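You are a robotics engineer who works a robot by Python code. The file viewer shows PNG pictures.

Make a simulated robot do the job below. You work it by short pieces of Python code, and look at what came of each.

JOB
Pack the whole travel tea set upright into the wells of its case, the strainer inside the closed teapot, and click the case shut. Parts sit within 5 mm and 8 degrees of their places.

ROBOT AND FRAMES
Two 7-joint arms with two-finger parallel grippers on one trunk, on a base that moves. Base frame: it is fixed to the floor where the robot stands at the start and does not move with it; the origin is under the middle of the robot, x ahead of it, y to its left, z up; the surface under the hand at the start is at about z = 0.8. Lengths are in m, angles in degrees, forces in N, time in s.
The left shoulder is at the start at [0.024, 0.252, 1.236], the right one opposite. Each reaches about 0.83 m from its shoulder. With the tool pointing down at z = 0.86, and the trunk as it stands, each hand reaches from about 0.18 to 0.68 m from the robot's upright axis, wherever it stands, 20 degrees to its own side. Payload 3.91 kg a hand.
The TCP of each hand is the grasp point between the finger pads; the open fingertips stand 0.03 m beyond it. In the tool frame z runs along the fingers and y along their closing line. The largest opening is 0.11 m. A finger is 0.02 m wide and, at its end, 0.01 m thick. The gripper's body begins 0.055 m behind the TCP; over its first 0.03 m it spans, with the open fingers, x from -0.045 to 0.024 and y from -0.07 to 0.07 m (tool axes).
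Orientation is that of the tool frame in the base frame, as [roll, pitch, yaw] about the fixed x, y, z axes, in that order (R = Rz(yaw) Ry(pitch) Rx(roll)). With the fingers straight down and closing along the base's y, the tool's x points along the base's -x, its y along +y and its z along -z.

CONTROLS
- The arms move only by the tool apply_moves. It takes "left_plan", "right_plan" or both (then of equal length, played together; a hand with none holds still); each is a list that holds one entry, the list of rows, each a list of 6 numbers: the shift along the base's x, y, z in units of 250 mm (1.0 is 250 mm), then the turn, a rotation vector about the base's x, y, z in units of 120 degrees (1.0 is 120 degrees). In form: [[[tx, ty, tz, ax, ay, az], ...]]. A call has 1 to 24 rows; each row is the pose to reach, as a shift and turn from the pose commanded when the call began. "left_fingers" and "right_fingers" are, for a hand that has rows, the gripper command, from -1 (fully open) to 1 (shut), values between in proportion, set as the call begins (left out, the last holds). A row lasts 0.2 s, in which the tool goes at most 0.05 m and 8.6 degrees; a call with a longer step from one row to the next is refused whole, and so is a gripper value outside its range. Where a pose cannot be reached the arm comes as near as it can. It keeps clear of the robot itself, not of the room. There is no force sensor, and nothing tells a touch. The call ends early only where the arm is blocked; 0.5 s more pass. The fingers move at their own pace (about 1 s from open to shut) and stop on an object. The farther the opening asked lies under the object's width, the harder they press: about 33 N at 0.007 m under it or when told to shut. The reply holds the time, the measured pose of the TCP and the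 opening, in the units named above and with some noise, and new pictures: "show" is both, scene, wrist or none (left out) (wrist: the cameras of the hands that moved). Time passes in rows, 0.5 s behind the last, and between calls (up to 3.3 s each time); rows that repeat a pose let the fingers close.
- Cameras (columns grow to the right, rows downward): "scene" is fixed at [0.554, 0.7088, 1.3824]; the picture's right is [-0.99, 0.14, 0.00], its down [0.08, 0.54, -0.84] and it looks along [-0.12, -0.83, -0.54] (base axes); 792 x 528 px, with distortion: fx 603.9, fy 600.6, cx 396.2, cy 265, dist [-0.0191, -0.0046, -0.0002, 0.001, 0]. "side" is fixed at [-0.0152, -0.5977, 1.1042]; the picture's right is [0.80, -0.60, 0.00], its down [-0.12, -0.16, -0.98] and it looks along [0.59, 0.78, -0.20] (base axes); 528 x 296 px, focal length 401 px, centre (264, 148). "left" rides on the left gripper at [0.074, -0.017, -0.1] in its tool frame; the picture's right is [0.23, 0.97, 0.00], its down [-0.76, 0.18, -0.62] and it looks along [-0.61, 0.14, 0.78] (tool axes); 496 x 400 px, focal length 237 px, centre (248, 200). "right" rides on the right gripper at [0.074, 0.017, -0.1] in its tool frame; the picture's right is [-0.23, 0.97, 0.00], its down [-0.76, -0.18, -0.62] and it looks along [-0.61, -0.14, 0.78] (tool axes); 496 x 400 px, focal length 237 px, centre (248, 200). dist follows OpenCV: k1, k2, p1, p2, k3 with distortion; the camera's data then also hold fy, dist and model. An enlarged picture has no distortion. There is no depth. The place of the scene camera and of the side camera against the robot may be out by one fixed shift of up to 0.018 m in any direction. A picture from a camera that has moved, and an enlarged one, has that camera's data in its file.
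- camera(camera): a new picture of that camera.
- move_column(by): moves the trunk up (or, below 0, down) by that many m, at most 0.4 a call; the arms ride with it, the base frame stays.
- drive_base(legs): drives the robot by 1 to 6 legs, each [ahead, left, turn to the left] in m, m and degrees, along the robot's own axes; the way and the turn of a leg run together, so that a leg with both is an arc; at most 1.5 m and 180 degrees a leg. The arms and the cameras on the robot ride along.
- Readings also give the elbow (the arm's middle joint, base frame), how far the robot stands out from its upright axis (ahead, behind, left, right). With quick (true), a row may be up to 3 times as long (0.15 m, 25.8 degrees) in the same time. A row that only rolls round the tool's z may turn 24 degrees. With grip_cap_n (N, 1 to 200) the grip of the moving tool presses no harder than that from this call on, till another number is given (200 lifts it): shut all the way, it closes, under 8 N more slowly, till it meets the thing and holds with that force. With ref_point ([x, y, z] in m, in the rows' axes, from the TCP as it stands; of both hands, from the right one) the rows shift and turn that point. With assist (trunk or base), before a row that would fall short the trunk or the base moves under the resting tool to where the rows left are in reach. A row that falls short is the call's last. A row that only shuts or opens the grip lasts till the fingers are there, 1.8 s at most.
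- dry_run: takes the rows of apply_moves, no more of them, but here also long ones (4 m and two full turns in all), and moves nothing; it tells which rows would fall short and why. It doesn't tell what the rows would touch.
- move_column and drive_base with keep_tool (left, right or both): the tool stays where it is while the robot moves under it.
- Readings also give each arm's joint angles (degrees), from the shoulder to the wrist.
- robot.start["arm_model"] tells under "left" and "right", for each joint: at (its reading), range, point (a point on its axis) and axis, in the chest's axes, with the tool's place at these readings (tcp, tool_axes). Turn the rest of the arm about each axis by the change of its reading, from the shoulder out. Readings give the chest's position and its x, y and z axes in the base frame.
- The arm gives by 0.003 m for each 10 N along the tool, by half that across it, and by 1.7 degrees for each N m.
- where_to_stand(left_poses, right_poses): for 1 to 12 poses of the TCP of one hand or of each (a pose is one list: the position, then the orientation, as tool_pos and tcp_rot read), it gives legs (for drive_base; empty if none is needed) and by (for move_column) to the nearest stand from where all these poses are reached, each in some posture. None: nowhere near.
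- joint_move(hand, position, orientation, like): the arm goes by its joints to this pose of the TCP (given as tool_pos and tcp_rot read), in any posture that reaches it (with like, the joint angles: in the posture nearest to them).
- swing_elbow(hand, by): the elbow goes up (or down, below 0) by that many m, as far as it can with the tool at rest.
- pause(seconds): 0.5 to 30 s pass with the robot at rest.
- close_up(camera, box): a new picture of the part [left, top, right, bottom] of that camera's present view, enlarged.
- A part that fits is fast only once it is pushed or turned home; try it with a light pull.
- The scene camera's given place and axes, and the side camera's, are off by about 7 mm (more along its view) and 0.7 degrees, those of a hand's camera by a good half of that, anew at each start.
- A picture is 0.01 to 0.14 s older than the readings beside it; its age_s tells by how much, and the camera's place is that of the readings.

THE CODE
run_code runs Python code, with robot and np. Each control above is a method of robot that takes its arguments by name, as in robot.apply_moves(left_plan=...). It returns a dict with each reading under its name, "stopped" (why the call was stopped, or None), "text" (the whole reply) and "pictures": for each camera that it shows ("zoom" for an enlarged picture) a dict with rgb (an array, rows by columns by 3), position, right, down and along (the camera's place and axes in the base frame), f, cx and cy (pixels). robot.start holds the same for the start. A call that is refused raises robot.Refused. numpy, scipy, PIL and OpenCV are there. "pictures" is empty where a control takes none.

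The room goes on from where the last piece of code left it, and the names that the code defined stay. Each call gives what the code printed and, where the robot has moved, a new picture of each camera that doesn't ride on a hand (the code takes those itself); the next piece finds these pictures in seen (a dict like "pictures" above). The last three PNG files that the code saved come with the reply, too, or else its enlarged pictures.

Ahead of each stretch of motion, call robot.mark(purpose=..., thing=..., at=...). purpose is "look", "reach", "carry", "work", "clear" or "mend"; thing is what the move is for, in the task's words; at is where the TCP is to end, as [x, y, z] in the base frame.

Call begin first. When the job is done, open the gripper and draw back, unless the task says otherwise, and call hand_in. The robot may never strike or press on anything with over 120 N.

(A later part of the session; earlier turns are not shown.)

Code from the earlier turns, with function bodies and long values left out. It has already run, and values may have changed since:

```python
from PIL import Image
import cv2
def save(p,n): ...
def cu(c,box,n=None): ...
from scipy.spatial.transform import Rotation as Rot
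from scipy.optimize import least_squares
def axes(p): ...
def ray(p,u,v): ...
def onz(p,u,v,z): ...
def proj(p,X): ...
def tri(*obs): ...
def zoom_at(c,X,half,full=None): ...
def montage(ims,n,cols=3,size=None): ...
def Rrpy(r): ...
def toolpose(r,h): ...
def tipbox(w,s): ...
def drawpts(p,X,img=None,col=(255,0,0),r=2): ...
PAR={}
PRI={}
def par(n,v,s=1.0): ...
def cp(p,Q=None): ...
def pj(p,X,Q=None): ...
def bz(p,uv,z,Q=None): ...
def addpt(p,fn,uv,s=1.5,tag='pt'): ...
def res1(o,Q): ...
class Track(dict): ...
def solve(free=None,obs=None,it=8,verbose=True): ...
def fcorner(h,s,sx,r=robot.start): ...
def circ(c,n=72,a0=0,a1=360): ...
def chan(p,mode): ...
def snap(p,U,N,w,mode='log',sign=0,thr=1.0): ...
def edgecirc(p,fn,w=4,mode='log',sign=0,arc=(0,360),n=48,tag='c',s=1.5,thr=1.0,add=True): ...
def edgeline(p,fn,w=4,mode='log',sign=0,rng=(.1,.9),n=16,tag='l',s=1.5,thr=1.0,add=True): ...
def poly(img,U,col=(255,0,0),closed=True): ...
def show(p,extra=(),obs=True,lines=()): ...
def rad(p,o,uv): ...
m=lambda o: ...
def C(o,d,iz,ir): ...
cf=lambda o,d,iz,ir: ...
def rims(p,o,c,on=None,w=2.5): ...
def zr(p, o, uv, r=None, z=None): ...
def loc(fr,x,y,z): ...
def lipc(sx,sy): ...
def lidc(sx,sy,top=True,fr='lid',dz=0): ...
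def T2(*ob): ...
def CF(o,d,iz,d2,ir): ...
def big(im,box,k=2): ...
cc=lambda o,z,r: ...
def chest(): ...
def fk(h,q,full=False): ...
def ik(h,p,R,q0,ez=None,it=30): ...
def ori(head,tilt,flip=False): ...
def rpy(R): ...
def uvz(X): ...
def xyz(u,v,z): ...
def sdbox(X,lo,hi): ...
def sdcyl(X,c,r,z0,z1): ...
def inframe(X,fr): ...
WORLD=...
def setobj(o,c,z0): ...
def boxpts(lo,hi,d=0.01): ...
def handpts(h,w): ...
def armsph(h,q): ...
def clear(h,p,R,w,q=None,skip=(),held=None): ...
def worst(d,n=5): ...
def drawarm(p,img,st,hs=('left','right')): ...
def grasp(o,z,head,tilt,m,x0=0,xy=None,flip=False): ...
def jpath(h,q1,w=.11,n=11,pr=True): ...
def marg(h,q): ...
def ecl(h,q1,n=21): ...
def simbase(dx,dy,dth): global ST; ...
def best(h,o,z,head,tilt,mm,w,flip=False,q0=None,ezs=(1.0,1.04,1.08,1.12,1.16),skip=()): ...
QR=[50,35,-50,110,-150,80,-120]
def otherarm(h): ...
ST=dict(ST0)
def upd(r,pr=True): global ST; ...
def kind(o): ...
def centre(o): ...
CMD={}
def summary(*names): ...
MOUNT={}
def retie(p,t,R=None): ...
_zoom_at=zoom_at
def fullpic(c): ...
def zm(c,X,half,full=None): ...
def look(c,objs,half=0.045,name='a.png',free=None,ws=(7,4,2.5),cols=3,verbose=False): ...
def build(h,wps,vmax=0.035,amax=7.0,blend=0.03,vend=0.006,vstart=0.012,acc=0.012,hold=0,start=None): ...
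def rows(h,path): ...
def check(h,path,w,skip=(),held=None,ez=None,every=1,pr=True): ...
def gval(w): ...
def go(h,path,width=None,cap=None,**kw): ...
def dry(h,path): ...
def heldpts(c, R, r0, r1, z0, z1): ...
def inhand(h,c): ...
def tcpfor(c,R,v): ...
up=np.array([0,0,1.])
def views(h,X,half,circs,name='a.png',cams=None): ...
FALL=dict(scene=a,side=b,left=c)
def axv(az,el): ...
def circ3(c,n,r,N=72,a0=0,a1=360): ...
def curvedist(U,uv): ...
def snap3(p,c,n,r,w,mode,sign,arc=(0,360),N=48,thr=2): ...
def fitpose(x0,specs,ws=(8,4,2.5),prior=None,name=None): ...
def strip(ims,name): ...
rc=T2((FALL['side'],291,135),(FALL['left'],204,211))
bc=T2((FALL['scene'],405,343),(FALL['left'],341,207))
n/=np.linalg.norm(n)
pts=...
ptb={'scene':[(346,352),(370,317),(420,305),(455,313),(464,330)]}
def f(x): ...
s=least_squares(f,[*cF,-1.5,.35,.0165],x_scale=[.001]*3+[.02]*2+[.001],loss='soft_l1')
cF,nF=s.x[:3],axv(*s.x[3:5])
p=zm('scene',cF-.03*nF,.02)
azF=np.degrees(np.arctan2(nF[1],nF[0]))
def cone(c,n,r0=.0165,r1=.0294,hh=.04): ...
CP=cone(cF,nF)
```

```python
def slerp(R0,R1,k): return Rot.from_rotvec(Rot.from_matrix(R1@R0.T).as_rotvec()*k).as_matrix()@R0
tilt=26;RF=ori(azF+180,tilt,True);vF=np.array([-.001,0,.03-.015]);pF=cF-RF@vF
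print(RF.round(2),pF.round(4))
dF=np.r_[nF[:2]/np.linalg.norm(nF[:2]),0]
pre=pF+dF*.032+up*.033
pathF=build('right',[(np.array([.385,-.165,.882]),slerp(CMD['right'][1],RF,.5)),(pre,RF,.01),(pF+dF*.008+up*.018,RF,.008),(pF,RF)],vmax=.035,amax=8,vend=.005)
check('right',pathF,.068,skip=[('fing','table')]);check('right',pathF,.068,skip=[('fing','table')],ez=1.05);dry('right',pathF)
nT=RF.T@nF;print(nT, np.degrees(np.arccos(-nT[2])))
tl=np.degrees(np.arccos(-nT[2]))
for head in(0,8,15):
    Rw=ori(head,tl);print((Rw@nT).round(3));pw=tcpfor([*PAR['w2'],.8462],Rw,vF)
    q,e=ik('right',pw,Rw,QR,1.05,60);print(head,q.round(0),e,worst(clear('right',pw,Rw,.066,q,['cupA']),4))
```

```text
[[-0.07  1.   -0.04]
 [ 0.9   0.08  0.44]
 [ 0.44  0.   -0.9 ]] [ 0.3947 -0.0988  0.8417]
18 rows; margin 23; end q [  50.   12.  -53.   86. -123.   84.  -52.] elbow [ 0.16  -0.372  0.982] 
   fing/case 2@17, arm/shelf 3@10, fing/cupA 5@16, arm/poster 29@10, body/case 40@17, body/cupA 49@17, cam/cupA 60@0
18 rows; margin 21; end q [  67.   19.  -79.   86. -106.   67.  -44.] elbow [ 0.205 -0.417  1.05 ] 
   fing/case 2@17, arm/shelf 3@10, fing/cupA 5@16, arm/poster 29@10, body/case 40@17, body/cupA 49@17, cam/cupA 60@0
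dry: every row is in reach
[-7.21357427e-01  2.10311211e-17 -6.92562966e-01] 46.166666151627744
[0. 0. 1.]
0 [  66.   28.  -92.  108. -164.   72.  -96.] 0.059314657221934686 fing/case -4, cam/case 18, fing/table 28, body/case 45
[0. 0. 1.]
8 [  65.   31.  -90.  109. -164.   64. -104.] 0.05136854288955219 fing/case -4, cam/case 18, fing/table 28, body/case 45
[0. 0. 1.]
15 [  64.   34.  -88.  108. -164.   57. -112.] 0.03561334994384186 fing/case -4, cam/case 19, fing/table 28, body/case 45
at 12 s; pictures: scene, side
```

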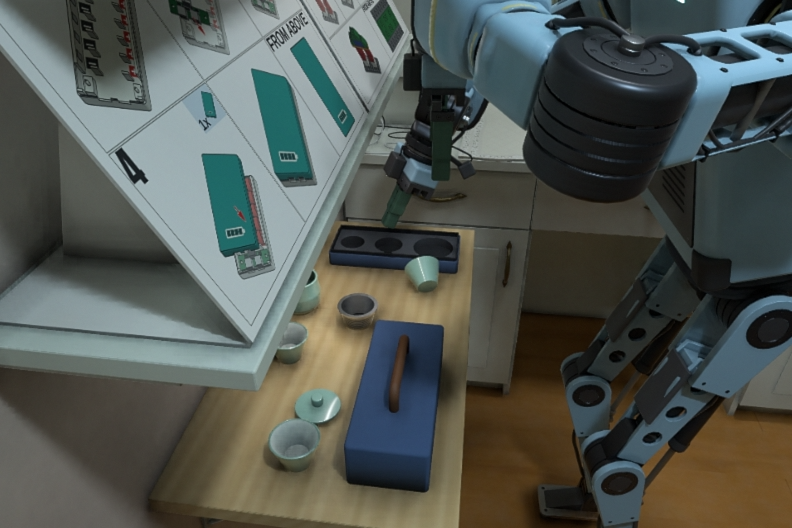

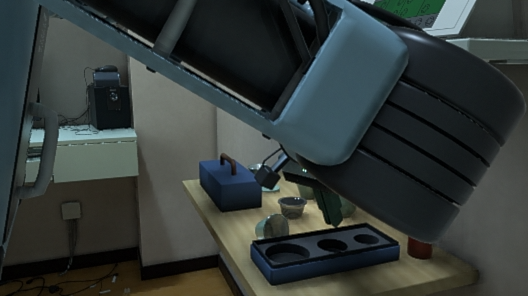

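```python
AL=np.radians(17.7)
def pinch(c,n,e,depth,sy):
    """c rim centre, n cup axis, e radial unit vector to the pinched wall; sy: +1 if tool y points outward"""
    z=-(n*np.cos(AL)+e*np.sin(AL));y=sy*(e*np.cos(AL)-n*np.sin(AL));R=np.c_[np.cross(y,z),y,z]
    return c+e*.0273+z*(depth-.03),R
def hdir(a): return np.array([np.cos(np.radians(a)),np.sin(np.radians(a)),0])
eF=up-nF*nF[2];eF/=np.linalg.norm(eF)
pF,RF=pinch(cF,nF,eF,.016,1);print(pF.round(4),RF.round(2))
pre=pF-RF[:,2]*.04
pathF=build('right',[(np.array([.40,-.17,.897]),slerp(CMD['right'][1],RF,.6)),(pre,RF,.012),(pF,RF)],vmax=.035,amax=8,vend=.005)
check('right',pathF,.018,skip=[('fing','table')]);dry('right',pathF)
for psi in(120,130,140,150):
    for z in(.8462,.882):
        pw,Rw=pinch(np.r_[PAR['w2'],z],up,hdir(psi),.016,1)
        q,e=ik('right',pw,Rw,[66,25,-80,100,-130,80,-130],1.06,60);print(psi,z,q.round(0),round(e,4),worst(clear('right',pw,Rw,.012,q,['cupA']),4))
```

```text
[ 0.3945 -0.0962  0.8619] [[-1.   -0.05 -0.07]
 [-0.08  0.58  0.81]
 [ 0.    0.81 -0.58]]
12 rows; margin 12; end q [  56.   23.  -64.   82.  -83.   60. -160.] elbow [ 0.16  -0.431  1.01 ] 
   arm/shelf 5@4, body/case 5@11, fing/cupA 7@9, fing/case 12@10, arm/poster 30@3, body/table 37@11, body/cupA 60@0
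dry: every row is in reach
120 0.8462 [  71.   10.  -82.   85. -137.   99. -148.] 0.0 fing/case -5, fing/table 26, arm/shelf 32, arm/other 41
120 0.882 [  70.   10.  -76.   89. -138.  105. -150.] 0.0 arm/shelf 7, arm/other 28, arm/poster 29, fing/case 30
130 0.8462 [  71.   12.  -83.   89. -138.   97. -156.] 0.0 fing/case -5, fing/table 26, arm/shelf 39, arm/other 50
130 0.882 [  70.   12.  -77.   93. -139.  103. -158.] 0.0 arm/shelf 16, fing/case 30, arm/poster 37, arm/other 37
140 0.8462 [  70.   15.  -83.   93. -139.   94. -164.] 0.0 fing/case -5, fing/table 26, arm/shelf 44, body/case 59
140 0.882 [  70.   15.  -77.   96. -139.  101. -166.] 0.0 arm/shelf 23, fing/case 30, arm/poster 43, arm/other 50
150 0.8462 [  70.   17.  -83.   96. -139.   91. -172.] 0.0065 fing/case -5, fing/table 26, arm/shelf 47, body/case 59
150 0.882 [  70.   17.  -78.  100. -139.   98. -172.] 0.017 arm/shelf 27, fing/case 30, arm/poster 47, fing/table 62
at 12 s; pictures: scene, side
```

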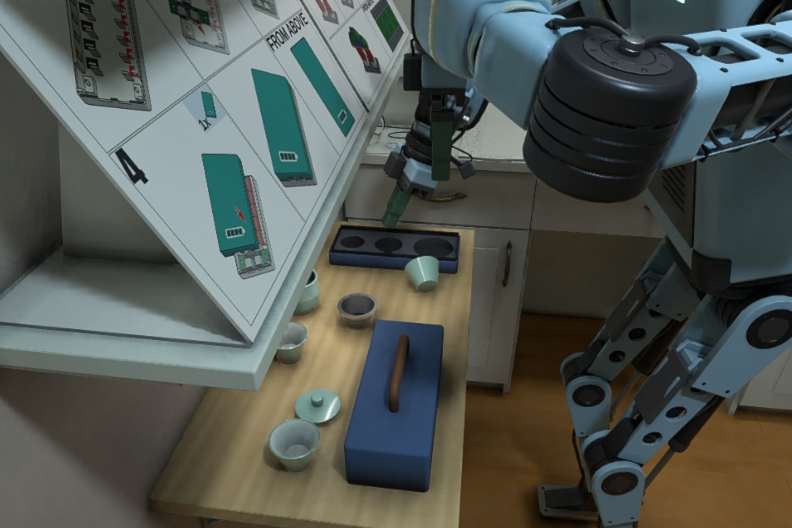

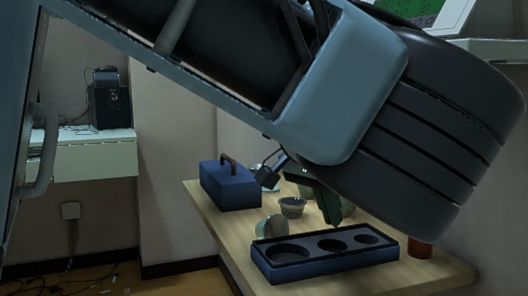

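```python
def sdcase(X):
    Y=inframe(X,PAR['case']);return np.minimum(sdbox(Y,[-.111,-.047,.8],[.111,.047,.823]),np.maximum(sdbox(Y,[-.108,-.0435,.8],[.108,.0435,.8315]),-sdbox(Y,[-.1055,-.041,.7],[.1055,.041,.9])))
WORLD['case']=sdcase
pre=pF-RF[:,2]*.026
pathF=build('right',[(np.array([.385,-.158,.884]),slerp(CMD['right'][1],RF,.6)),(pre,RF)],vmax=.035,amax=8,vend=.008)
D=check('right',pathF,.018,skip=[('fing','table')])
if D['arm','shelf'][0]>0.010:
    robot.mark(purpose='mend',thing='cup',at=pF.round(3).tolist())
    go('right',pathF,width=.018)
    p=zm('right',cF+eF*.01,.05);im=show(p,lines=[circ3(cF,nF,.0294)]);b=zm('side',cF+eF*.02,.05);c=zm('scene',cF+eF*.02,.05)
    strip([im,show(b,lines=[circ3(cF,nF,.0294)]),show(c,lines=[circ3(cF,nF,.0294)])],'a.png')
```

```text
11 rows; margin 12; end q [  56.   26.  -63.   84.  -81.   61. -160.] elbow [ 0.157 -0.447  1.017] 
   fing/cupA 12@10, fing/case 13@7, arm/shelf 19@3, body/case 20@10, arm/poster 43@3, body/table 52@10, body/cupA 60@0
t 14.4 stopped None | err mm [-1.1 -0.   0.2] deg [ 0.  -0.2  0.2] w 0.0179 q [56.3, 25.5, -62.4, 84.2, -81.4, 61.6, -160.1] elbow [0.155, -0.4432, 1.0184] chest z 1.2401
at 14 s; pictures: scene, side, a.png
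```

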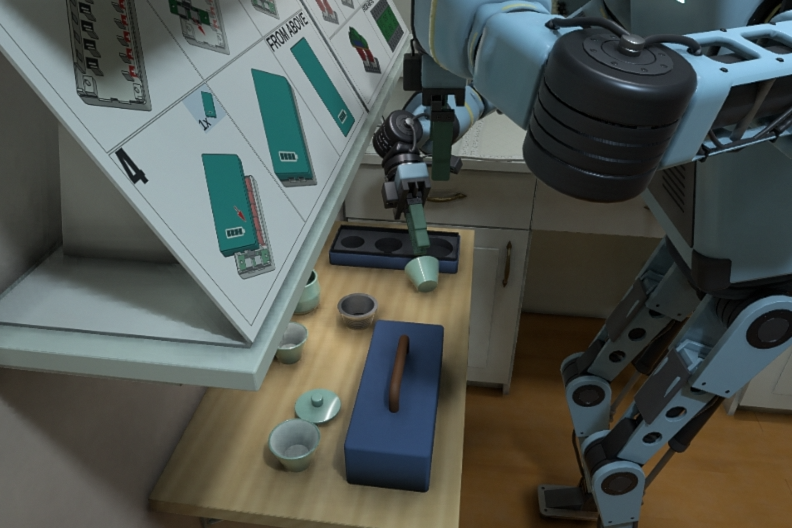

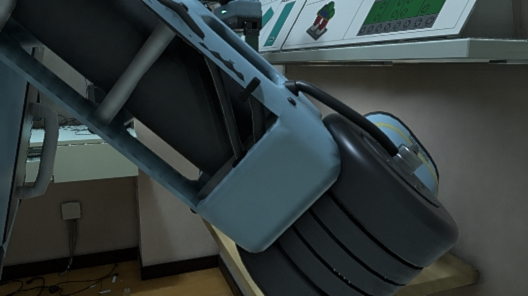

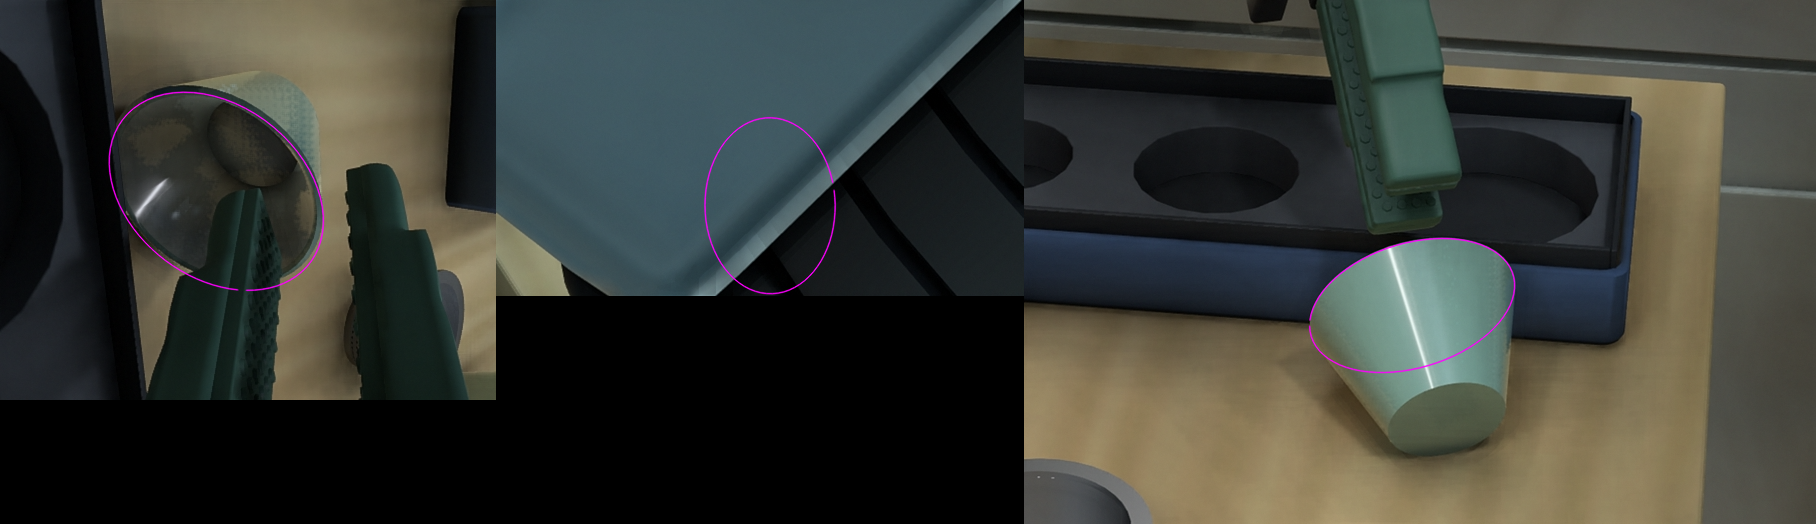

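```python
robot.mark(purpose='mend',thing='cup',at=pF.round(3).tolist())
go('right',build('right',[(pF,RF)],vmax=.012,vend=.005))
go('right',[CMD['right']],width=0,cap=20)
p=zm('right',cF+eF*.01,.05);c=zm('scene',cF+eF*.02,.05);l=zm('left',cF+eF*.01,.05)
strip([(255*(show(x,lines=[circ3(cF,nF,.0294)])/255)**.75).astype(np.uint8) for x in(p,l,c)],'a.png')
```

```text
t 15.5 stopped None | err mm [-1.8  0.6  0.4] deg [ 0.  -0.1 -0. ] w 0.0179 q [55.4, 22.7, -63.7, 82.1, -83.2, 59.7, -160.3] elbow [0.1571, -0.4301, 1.0067] chest z 1.2401
t 16.2 stopped None | err mm [-1.9  0.6  0.1] deg [ 0.  -0.1 -0. ] w 0.0043 q [55.4, 22.7, -63.8, 82.1, -83.2, 59.7, -160.3] elbow [0.1571, -0.4301, 1.0067] chest z 1.2401
at 16 s; pictures: scene, side, a.png
```

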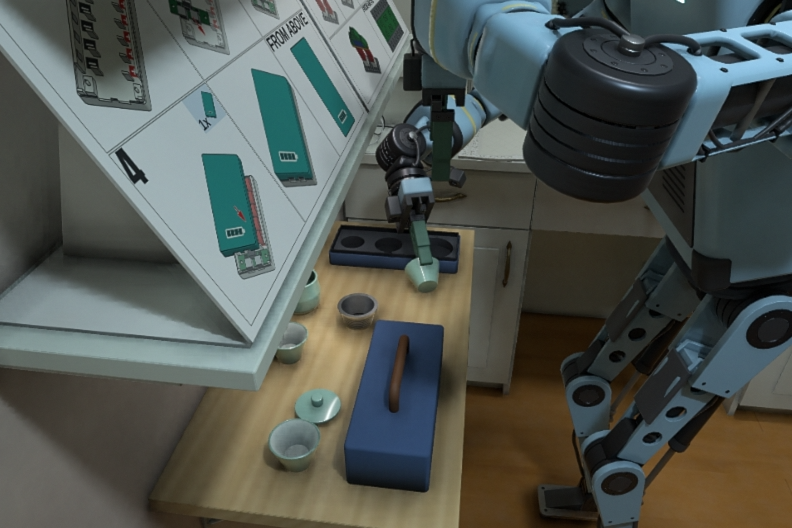

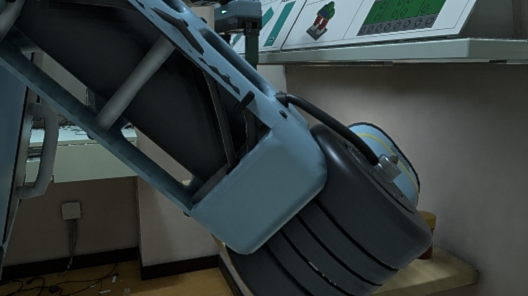

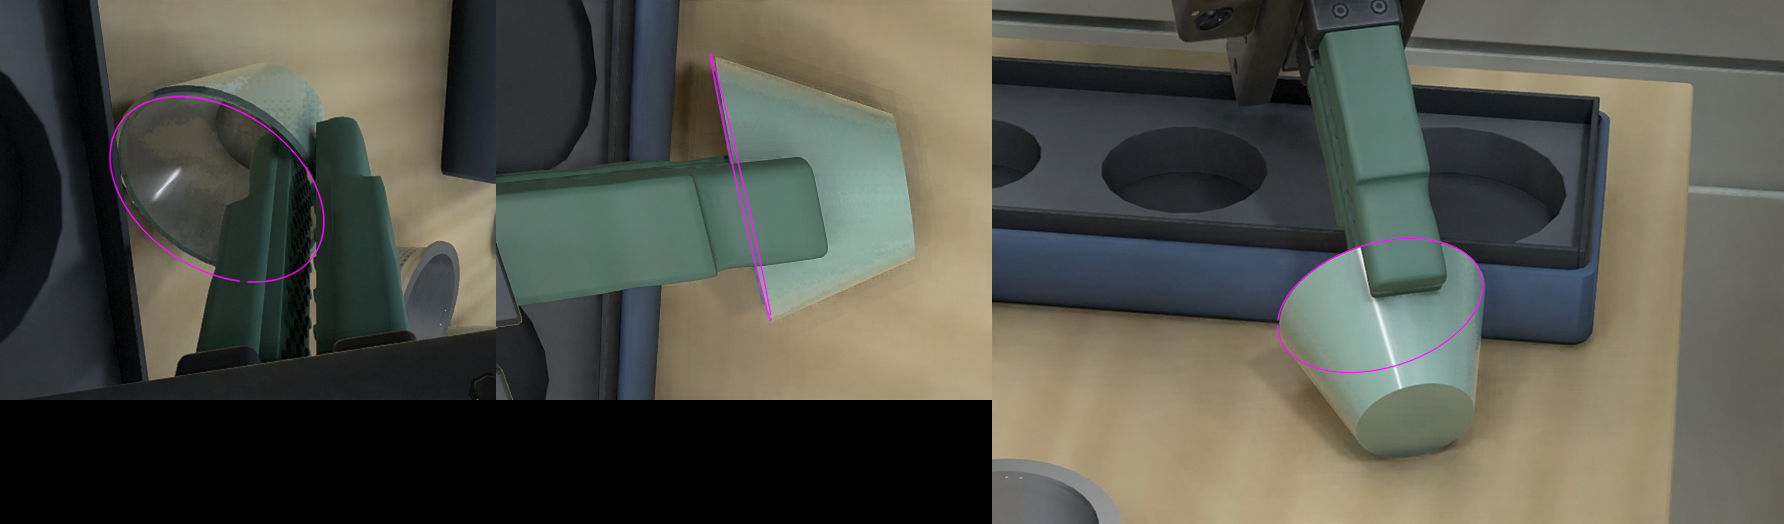

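```python
def fingerlines(t,R,w):
    L=[]
    for s in(1,-1):
        y=s*(w/2+.0007);L.append(t+np.array([[-.0096,y,-.02],[-.0096,y,.03],[.0096,y,.03],[.0096,y,-.02]])@R.T)
    return L
t,R=toolpose(ST,'right');f=fullpic('right');print('given-tied',((f['pos_given']-f['position'])*1000).round(1))
tip=t+R[:,2]*.025
c=zm('scene',tip,.02);l=zm('left',tip,.025)
def two(p):
    im=(255*(p['rgb']/255)**.7).astype(np.uint8)
    poly(im,pj(p,fingerlines(t,R,.0043)[0]),(255,0,255),False);poly(im,pj(p,fingerlines(*CMD['right'],.0043)[0]),(255,255,0),False);return im
s=zm('right',centre('w1')+[0,.02,0],.06,f)
strip([two(c),two(l),(255*(show(s,[cf('w1','wd',0,1)],lines=[[lipc(-1,1)(PAR),lipc(1,1)(PAR)]])/255)**.6).astype(np.uint8)],'a.png')
```

```text
given-tied [ 1.9 -0.6  0.2]
at 16 s; pictures: a.png
```

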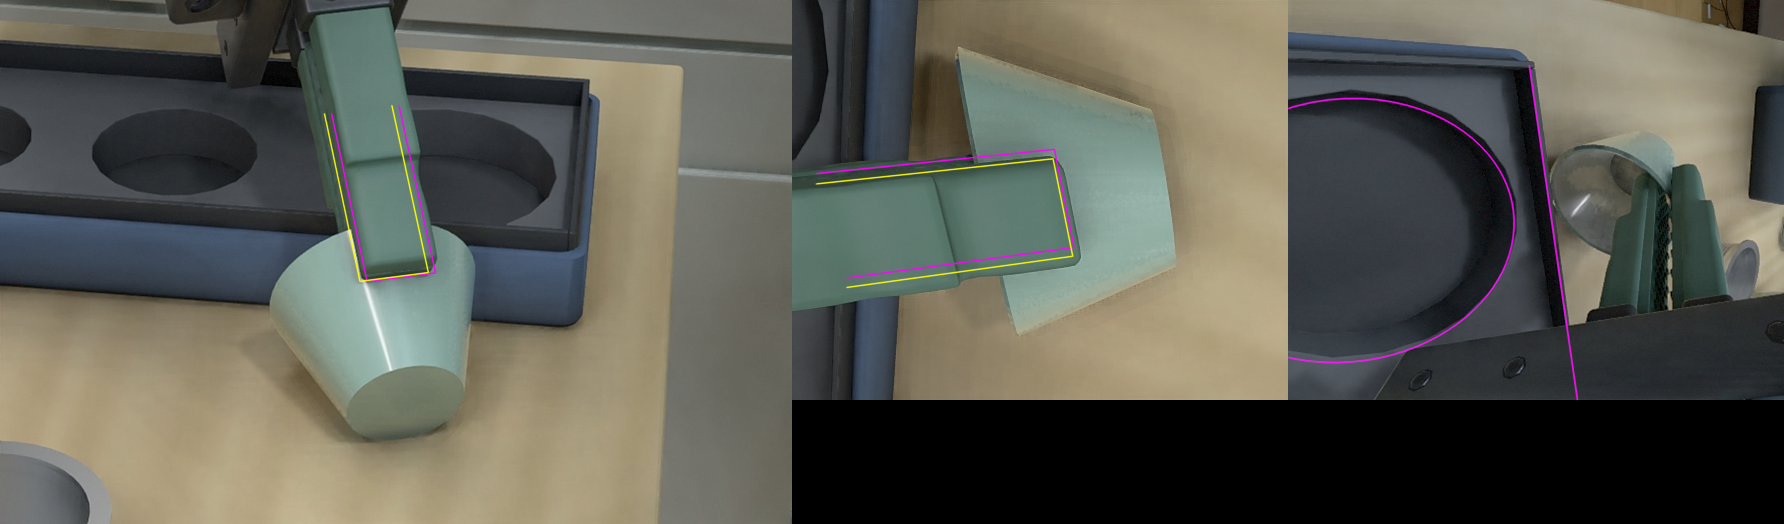

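```python
def basepos(h,f=None):
    m,M=MOUNT[h];e=[np.array(ST[h+'_tool_pos'])]
    if f is not None: e.append(f.get('pos_given',f['position'])-axes(f).T@M@m)
    if h in CMD: e+=[CMD[h][0]]*3
    return np.mean(e,0)
BASE={}
def fullpic(c):
    f=robot.camera(camera=c)['pictures'][c];f['cam']=c
    if c in MOUNT: BASE[c]=basepos(c,f);retie(f,BASE[c])
    return f
def zm(c,X,half,full=None):
    full=full or fullpic(c);p=_zoom_at(c,X,half,cp(full))
    if c in MOUNT: retie(p,BASE[c])
    if 'view' in full: p['view']=full['view']
    return p
def toolofpic(p): # tool pose that goes with a hand picture (incl. its view correction)
    h=p['cam'];m,M=MOUNT[h];R=axes(p).T@M;t=p['position']-R@m
    if p.get('view') in PAR:
        d=PAR[p['view']];A=axes(p);dR=Rot.from_rotvec(A.T@d[3:]).as_matrix();t=p['position']+A.T@d[:3]-dR@R@m;R=dR@R
    return t,R
VS=[.001]*3+[np.radians(.06)]*3
for n in PAR:
    if n.startswith('v_'): PRI[n]=(np.zeros(6),np.array(VS))
def cupinhand(h,v,nv,name='a.png',ws=(8,4,2.5),arc=(0,360),base=True):
    f=fullpic(h);t,R=toolofpic(f);c=t+R@v;n=R@nv;p=zm(h,c-n*.01,.05,f)
    c2,n2=fitpose((c,n),[(p,0,.027,'teal',1,arc),(p,0,.0294,'teal',-1,arc)],ws=ws,prior=[.003]*3+[.1]*2,name=name)
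    v2,nv2=R.T@(c2-t),R.T@n2;print('in hand',(v2*1000).round(1),nv2.round(3),'shift',((v2-v)*1000).round(1),'turn %.1f'%np.degrees(np.arccos(min(1,nv@nv2))))
    return v2,nv2
v0,n0=RF.T@(cF-pF),RF.T@nF
v1,n1=cupinhand('right',v0,n0,'a.png')
robot.mark(purpose='mend',thing='cup',at=(pF+up*.01).round(3).tolist())
go('right',build('right',[(pF+up*.01,RF)],vmax=.006,vstart=.004))
v2,n2=cupinhand('right',v1,n1,'b.png')
```

```text
in hand [ -0.7 -25.3  24.1] [ 0.014 -0.306 -0.952] shift [-0.7  0.7  1.8] turn 0.8
t 17.2 stopped None | err mm [-1.2 -0.7  0.1] deg [ 0.1 -0.3 -0. ] w 0.0043 q [56.0, 23.3, -63.6, 83.7, -83.3, 60.0, -158.8] elbow [0.1586, -0.4334, 1.0127] chest z 1.2401
in hand [ -0.4 -25.3  23.9] [ 0.009 -0.306 -0.952] shift [ 0.3  0.1 -0.2] turn 0.3
at 17 s; pictures: scene, side, a.png, b.png
```

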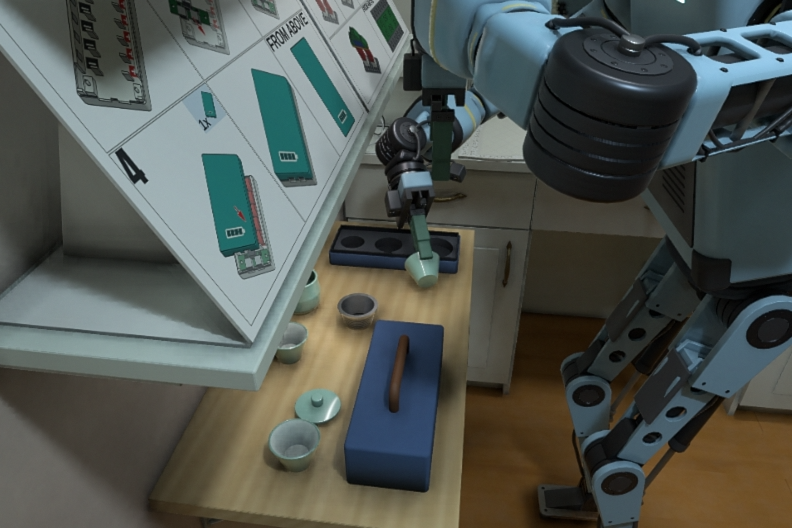

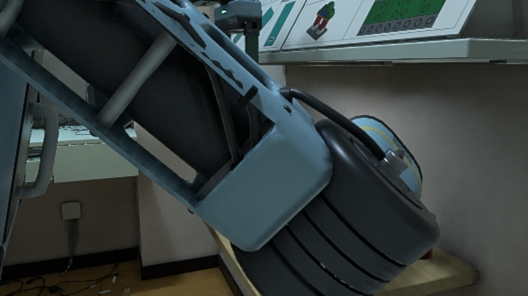

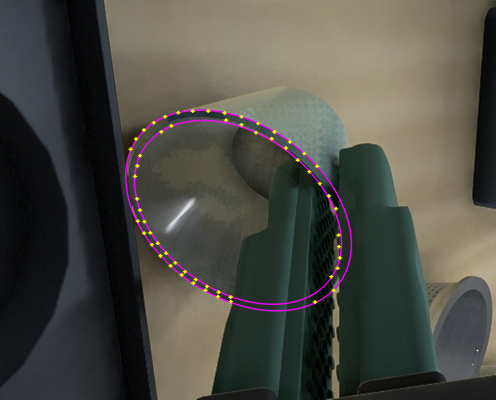

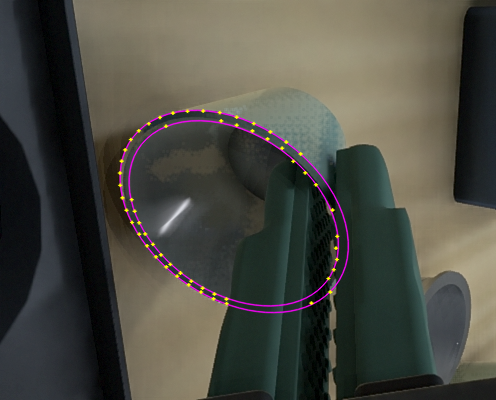

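```python
WORLD.pop('cupA',None)
def upright(R,nv): # smallest turn of R that makes the held axis vertical
    n=R@nv;ax=np.cross(n,up);s=np.linalg.norm(ax)
    return Rot.from_rotvec(ax/max(s,1e-9)*np.arctan2(s,n[2])).as_matrix()@R
vA=(v2+np.array([0,-.0260,.0223]))/2;vA[0]=v2[0];nA=n2
_,Rw=pinch(np.zeros(3),up,hdir(135),.016,1);Rw=upright(Rw,nA)
held=cone(vA,nA)
def wp(c,R,v,b=None): return (tcpfor(c,R,v),R) if b is None else (tcpfor(c,R,v),R,b)
w2=PAR['w2']
pathA=build('right',[wp([.385,-.092,.862],slerp(RF,Rw,.35),vA),wp([.385,-.115,.885],slerp(RF,Rw,.8),vA),wp([w2[0]-.012,w2[1]+.015,.883],Rw,vA,.015),wp([*w2,.874],Rw,vA,.006),wp([*w2,.866],Rw,vA)],vmax=.03,amax=7.5,vend=.005)
D=check('right',pathA,.005,held=held);D=check('right',pathA,.005,held=held,ez=1.08);dry('right',pathA)
```

```text
15 rows; margin 15; end q [  85.   14.  -97.   93. -125.   88. -151.] elbow [ 0.256 -0.394  1.126] 
   held/case 3@14, arm/shelf 4@5, held/table 11@0, fing/case 16@14, body/case 23@0, arm/other 25@9, arm/poster 27@5
15 rows; margin 10; end q [  75.   14.  -85.   93. -134.   96. -158.] elbow [ 0.236 -0.392  1.08 ] 
   held/case 3@14, arm/shelf 4@5, held/table 11@0, fing/case 16@14, body/case 23@0, arm/other 25@9, arm/poster 27@5
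dry: every row is in reach
at 17 s; pictures: scene, side
```

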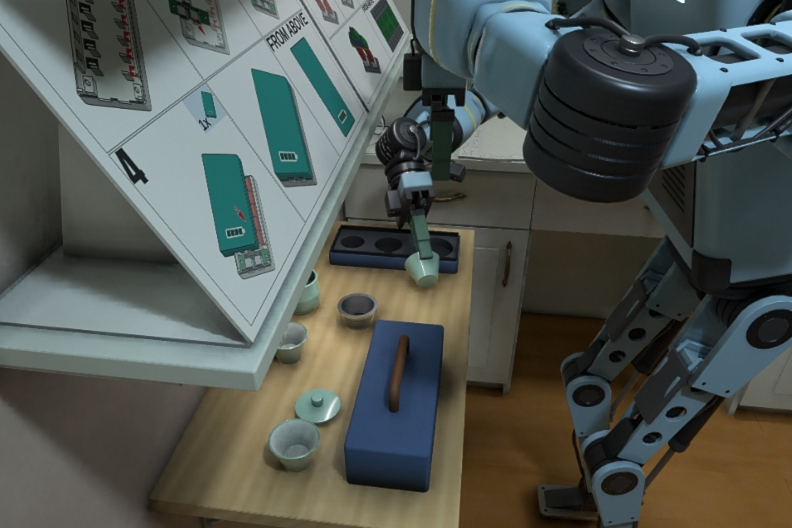

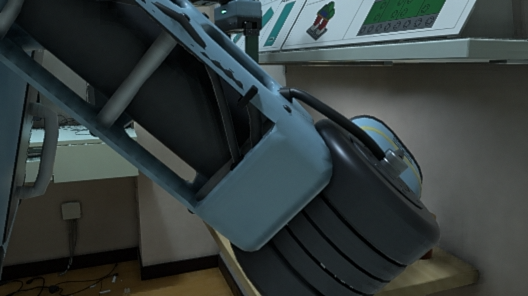

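```python
pathA=build('right',[wp([.372,-.086,.858],slerp(RF,Rw,.35),vA),wp([.372,-.108,.882],slerp(RF,Rw,.82),vA),wp([w2[0]-.012,w2[1]+.015,.882],Rw,vA,.015),wp([*w2,.874],Rw,vA,.006),wp([*w2,.866],Rw,vA)],vmax=.03,amax=7.5,vend=.005)
D=check('right',pathA[:-3],.005,held=held)
if min(v[0] for v in D.values())>0.008:
    robot.mark(purpose='mend',thing='cup',at=wp([*w2,.8462],Rw,vA)[0].round(3).tolist())
    go('right',pathA)
    v3,n3=cupinhand('right',v2,n2,'b.png')
    c=CMD['right'][0]+Rw@vA
    views('right',c-up*.02,.055,[[*c,.0294],[c[0],c[1],c[2]-.04,.0165],cf('w2','wd',0,2)],cams=['right','left','scene'])
```

```text
13 rows; margin 15; end q [  85.   12.  -96.   96. -123.   91. -148.] elbow [ 0.26  -0.388  1.13 ] 
   held/case 6@9, held/table 10@0, arm/shelf 17@4, arm/other 23@10, body/case 24@0, fing/case 28@0, arm/poster 37@12
at 17 s; pictures: none, as the robot has not moved
```

```python
pathA=build('right',[wp([.372,-.086,.860],slerp(RF,Rw,.35),vA),wp([.372,-.108,.887],slerp(RF,Rw,.82),vA),wp([w2[0]-.008,w2[1]+.01,.886],Rw,vA,.012),wp([*w2,.876],Rw,vA,.006),wp([*w2,.866],Rw,vA)],vmax=.03,amax=7.5,vend=.005)
D=check('right',pathA[:-3],.005,held=held)
if min(v[0] for v in D.values())>0.008:
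    robot.mark(purpose='mend',thing='cup',at=wp([*w2,.8462],Rw,vA)[0].round(3).tolist())
    go('right',pathA)
    v3,n3=cupinhand('right',v2,n2,'b.png')
    c=CMD['right'][0]+Rw@vA
    views('right',c-up*.02,.055,[[*c,.0294],[c[0],c[1],c[2]-.04,.0165],cf('w2','wd',0,2)],cams=['right','left','scene'])
```

```text
13 rows; margin 15; end q [  86.   13.  -96.   96. -122.   91. -148.] elbow [ 0.26  -0.391  1.133] 
   held/case 10@2, held/table 10@0, arm/shelf 16@4, arm/other 22@10, body/case 24@0, fing/case 28@0, arm/poster 35@12
t 20.9 stopped None | err mm [-1.5 -1.4 -0. ] deg [-0.1  0.  -0.1] w 0.0043 q [84.1, 14.1, -97.3, 93.0, -124.9, 88.3, -151.7] elbow [0.2513, -0.3958, 1.1266] chest z 1.2411
in hand [ -0.6 -25.3  24.4] [ 0.032 -0.301 -0.953] shift [-0.2 -0.   0.6] turn 1.3
at 21 s; pictures: scene, side, b.png, a.png
```

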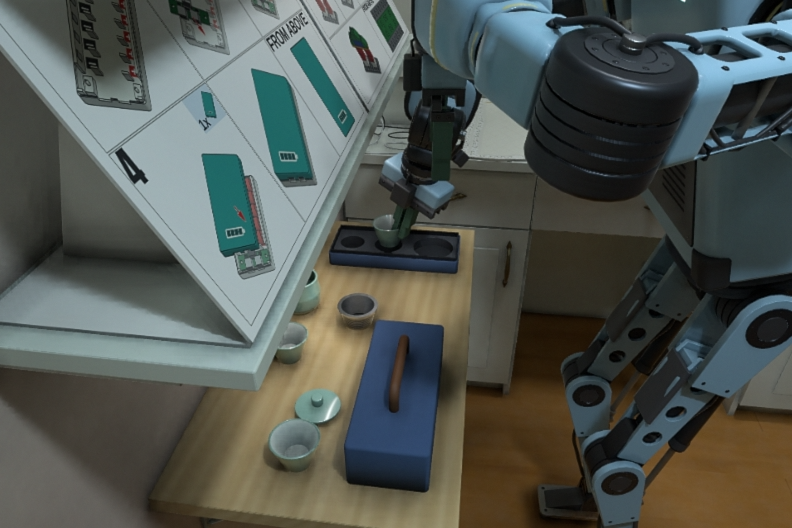

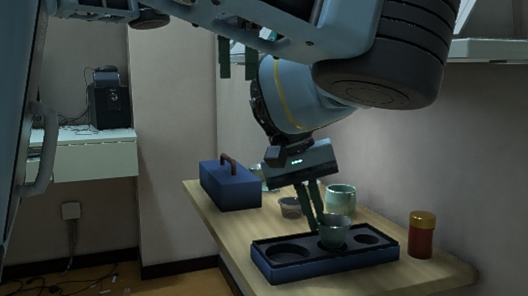

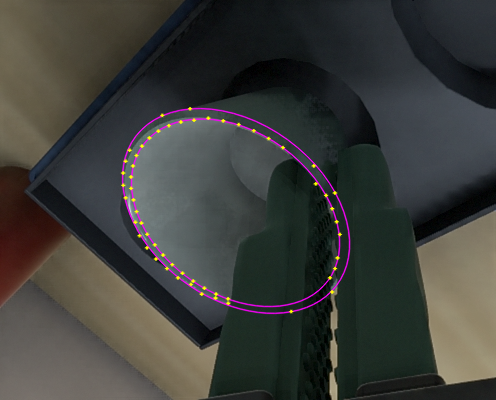

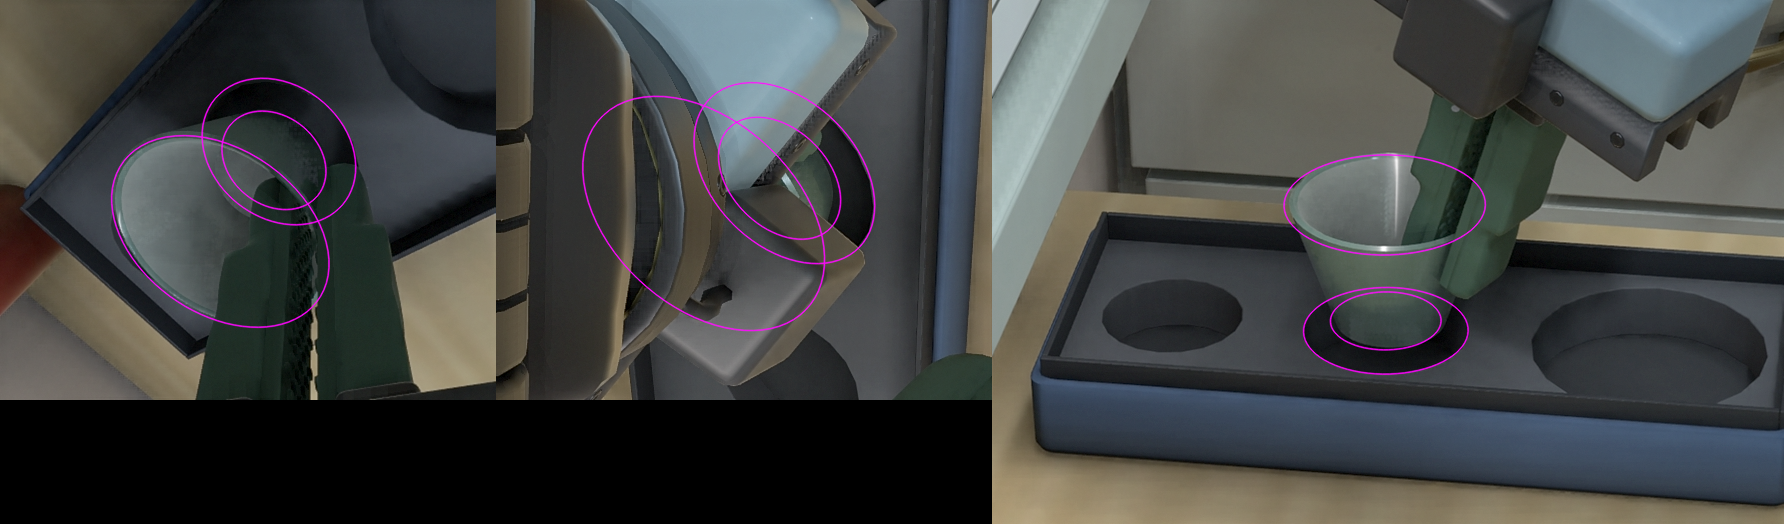

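```python
def cupworld(c,name='a.png',cams=('scene','side'),ws=(6,4,2.5),half=.045):
    sp=[]
    for k in cams:
        p=zm(k,c-up*.01,half);sp+=[(p,0,.027,'teal',1,(0,360))]+([(p,0,.0294,'teal',-1,(0,360))] if k!='side' else [])
    c2,n2=fitpose((c,up),sp,ws=ws,prior=[.004]*3+[.1]*2,name=name);print('cup',(c2*1000).round(1),n2.round(3),'tilt %.1f'%np.degrees(np.arccos(n2[2])));return c2,n2
c2,nn=cupworld(c);print('well',(w2*1000).round(1))
d=np.r_[w2,.8462]-c2;print(d)
if np.abs(d[:2]).max()<.003 and nn[2]>.998:
    p=CMD['right'][0]+d
    robot.mark(purpose='carry',thing='cup',at=p.round(3).tolist())
    go('right',build('right',[(CMD['right'][0]+[d[0],d[1],-.008],Rw,.003),(p,Rw)],vmax=.008,vstart=.006,vend=.003))
    cupworld(np.r_[w2,.8462],'b.png')
```

```text
cup [ 436.1 -183.2  866. ] [ 0.019 -0.013  1.   ] tilt 1.4
well [ 437.5 -181.6]
[ 0.0014131   0.00155676 -0.01980458]
t 22.0 stopped None | err mm [ 0.4 -0.8  1. ] deg [-0.  -0.1 -0.1] w 0.0043 q [82.7, 12.9, -98.5, 90.2, -126.2, 86.3, -151.9] elbow [0.2529, -0.3889, 1.1189] chest z 1.2411
cup [ 438.3 -180.3  846.5] [ 0.018 -0.012  1.   ] tilt 1.3
at 22 s; pictures: scene, side, a.png, b.png
```

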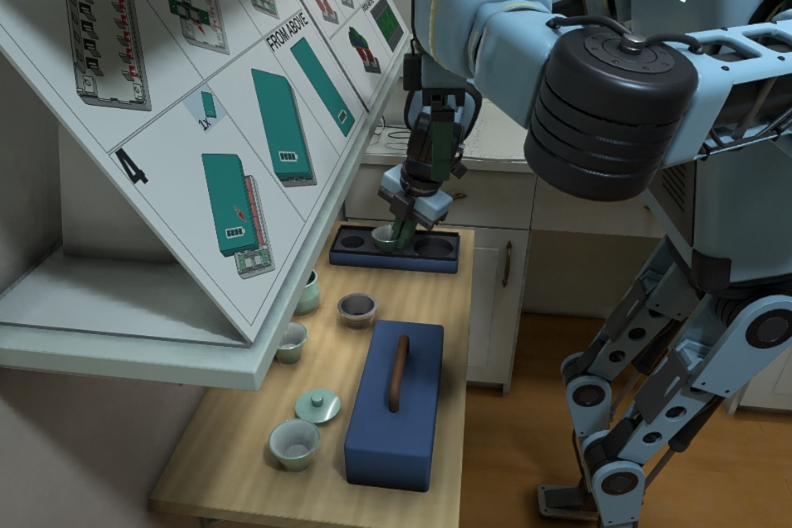

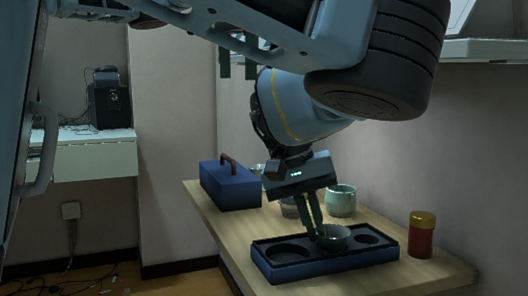

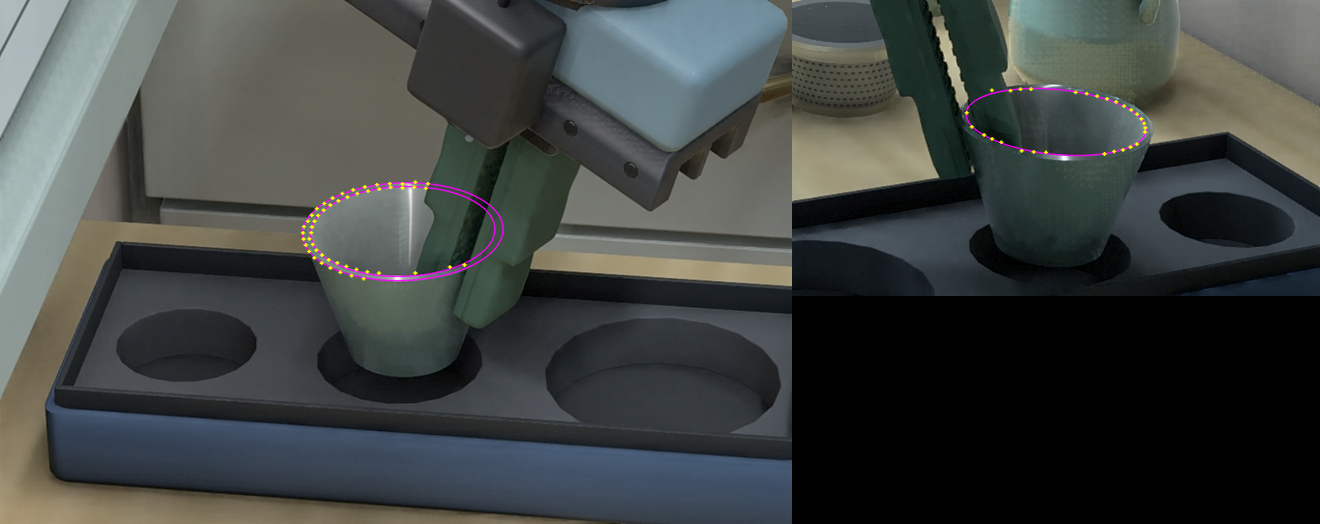

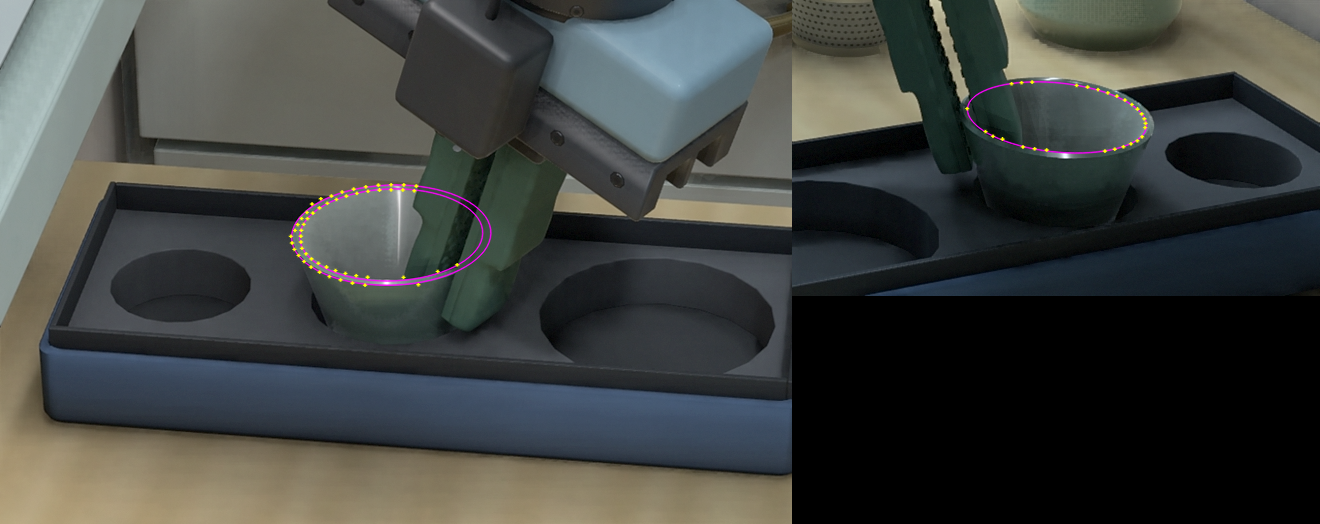

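```python
par('stk',[.4383,-.1803],.02);setobj('cupA',PAR['stk'],.806)
pr,Rr=CMD['right']
pC,RC=grasp('cad',.850,15,42,.015);print(pC)
out=pr-Rr[:,2]*.030
preC=pC-hdir(15)*.035+up*.035
via=np.array([.43,-.215,.905])
path=build('right',[(out,Rr,.012),(via,slerp(Rr,RC,.75)),(preC,RC,.02),(pC,RC)],vmax=.035,amax=8)
D=check('right',path,.016);D=check('right',path[3:],.06)
q0=np.array(ST['right_joint angles']);qo,_=ik('right',out,Rr,q0)
keep=ST['right_joint angles'];ST['right_joint angles']=qo
for P1 in [pC-hdir(15)*.05+up*.04]:
    q1,e=ik('right',P1,RC,QR,1.03,60);print(q1.round(0));jpath('right',q1,.016)
ST['right_joint angles']=keep
```

```text
[ 0.55390962 -0.2613539   0.86114717]
14 rows; margin 19; end q [  74.   30.  -86.   80. -142.   41. -136.] elbow [ 0.196 -0.473  1.091] 
   fing/cad -12@12, fing/cupA -1@0, fing/case 9@0, arm/shelf 10@9, fing/wall 28@13, body/wall 28@13, fing/table 32@13
11 rows; margin 19; end q [  74.   30.  -86.   80. -142.   40. -136.] elbow [ 0.196 -0.473  1.091] 
   arm/shelf 9@6, fing/cad 10@9, fing/cupA 14@1, fing/wall 17@10, fing/case 21@10, body/wall 28@10, fing/table 32@10
[  55.   33.  -57.   97. -148.   58. -150.]
0.0 [ 0.41  -0.151  0.889] [ 0.353 -0.306  1.129] fing/cupA 15, fing/case 23, arm/shelf 26
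0.1 [ 0.418 -0.148  0.887] [ 0.347 -0.319  1.116] fing/cupA 12, fing/case 21, arm/shelf 22
0.2 [ 0.427 -0.148  0.886] [ 0.34  -0.331  1.103] fing/cupA 9, arm/shelf 16, fing/case 20
0.3 [ 0.438 -0.151  0.886] [ 0.332 -0.344  1.09 ] fing/cupA 7, arm/shelf 11, fing/case 20
0.4 [ 0.448 -0.158  0.886] [ 0.324 -0.356  1.079] arm/shelf 7, fing/cupA 8, fing/case 21
0.5 [ 0.46  -0.169  0.888] [ 0.315 -0.369  1.068] arm/shelf 4, fing/cupA 9, fing/case 23
0.6 [ 0.471 -0.183  0.89 ] [ 0.304 -0.382  1.058] arm/shelf 4, fing/cupA 12, fing/case 26
0.7 [ 0.481 -0.201  0.892] [ 0.294 -0.395  1.05 ] arm/shelf 5, fing/cupA 19, fing/case 30
0.8 [ 0.491 -0.223  0.895] [ 0.282 -0.407  1.042] arm/shelf 8, fing/cad 31, fing/case 32
0.9 [ 0.499 -0.247  0.898] [ 0.27  -0.42   1.035] arm/shelf 12, fing/cad 17, fing/case 36
1.0 [ 0.506 -0.274  0.901] [ 0.258 -0.433  1.03 ] arm/shelf 16, fing/cad 20, arm/poster 40
at 22 s; pictures: none, as the robot has not moved
```

```python
out2=np.array([.395,-.185,.892]);R2=slerp(Rr,RC,.35)
path=[(pr,Rr)]*2+build('right',[(out,Rr,.008),(out2,R2)],vmax=.03,amax=8,vstart=.01,vend=.015)
D=check('right',path[2:],.016)
q=np.array(ST['right_joint angles'])
for p,R in path: q,_=ik('right',p,R,q)
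keep=ST['right_joint angles'];ST['right_joint angles']=q
preC=pC-hdir(15)*.05+up*.03
q1,e=ik('right',preC,RC,QR,1.02,60);print(q1.round(0));mn=jpath('right',q1,.016)
ST['right_joint angles']=keep
robot.mark(purpose='clear',thing='cup',at=out2.round(3).tolist())
go('right',path,width=.016)
c2,nn=cupworld(np.r_[PAR['stk'],.846])
```

```text
5 rows; margin 21; end q [  81.   26.  -95.  109. -134.   81. -137.] elbow [ 0.219 -0.46   1.119] 
   fing/cupA -3@0, fing/case 9@0, arm/shelf 26@1, fing/table 35@0, arm/poster 38@1, arm/other 42@1, body/case 69@0
[  53.   32.  -55.   96. -149.   58. -152.]
0.0 [ 0.395 -0.185  0.892] [ 0.335 -0.384  1.119] fing/cupA 18, fing/case 27, arm/shelf 46
0.1 [ 0.407 -0.18   0.894] [ 0.329 -0.388  1.107] fing/cupA 15, fing/case 32, arm/shelf 41
0.2 [ 0.419 -0.178  0.895] [ 0.322 -0.392  1.095] fing/cupA 15, fing/case 32, arm/shelf 33
0.3 [ 0.432 -0.18   0.897] [ 0.315 -0.396  1.084] fing/cupA 18, arm/shelf 25, fing/case 32
0.4 [ 0.444 -0.184  0.898] [ 0.307 -0.4    1.073] arm/shelf 18, fing/cupA 20, fing/case 34
0.5 [ 0.457 -0.192  0.899] [ 0.299 -0.404  1.063] arm/shelf 13, fing/cupA 21, fing/case 36
0.6 [ 0.469 -0.202  0.899] [ 0.29  -0.409  1.054] arm/shelf 10, fing/cupA 22, arm/poster 35
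0.7 [ 0.48  -0.216  0.899] [ 0.281 -0.413  1.044] arm/shelf 10, fing/cupA 28, arm/poster 36
0.8 [ 0.49  -0.233  0.897] [ 0.272 -0.418  1.036] arm/shelf 13, fing/cad 28, fing/case 36
0.9 [ 0.498 -0.252  0.895] [ 0.262 -0.423  1.028] fing/cad 16, arm/shelf 19, fing/case 34
1.0 [ 0.506 -0.274  0.891] [ 0.251 -0.428  1.02 ] fing/cad 14, arm/shelf 26, fing/case 31
t 24.1 stopped None | err mm [ 0.7 -0.7  0.3] deg [ 0.  -0.1  0.1] w 0.0162 q [81.6, 26.4, -95.0, 108.6, -134.2, 80.6, -137.5] elbow [0.2199, -0.4611, 1.1208] chest z 1.2411
cup [ 438.  -179.6  845.8] [0.006 0.013 1.   ] tilt 0.8
at 24 s; pictures: scene, side, a.png
```

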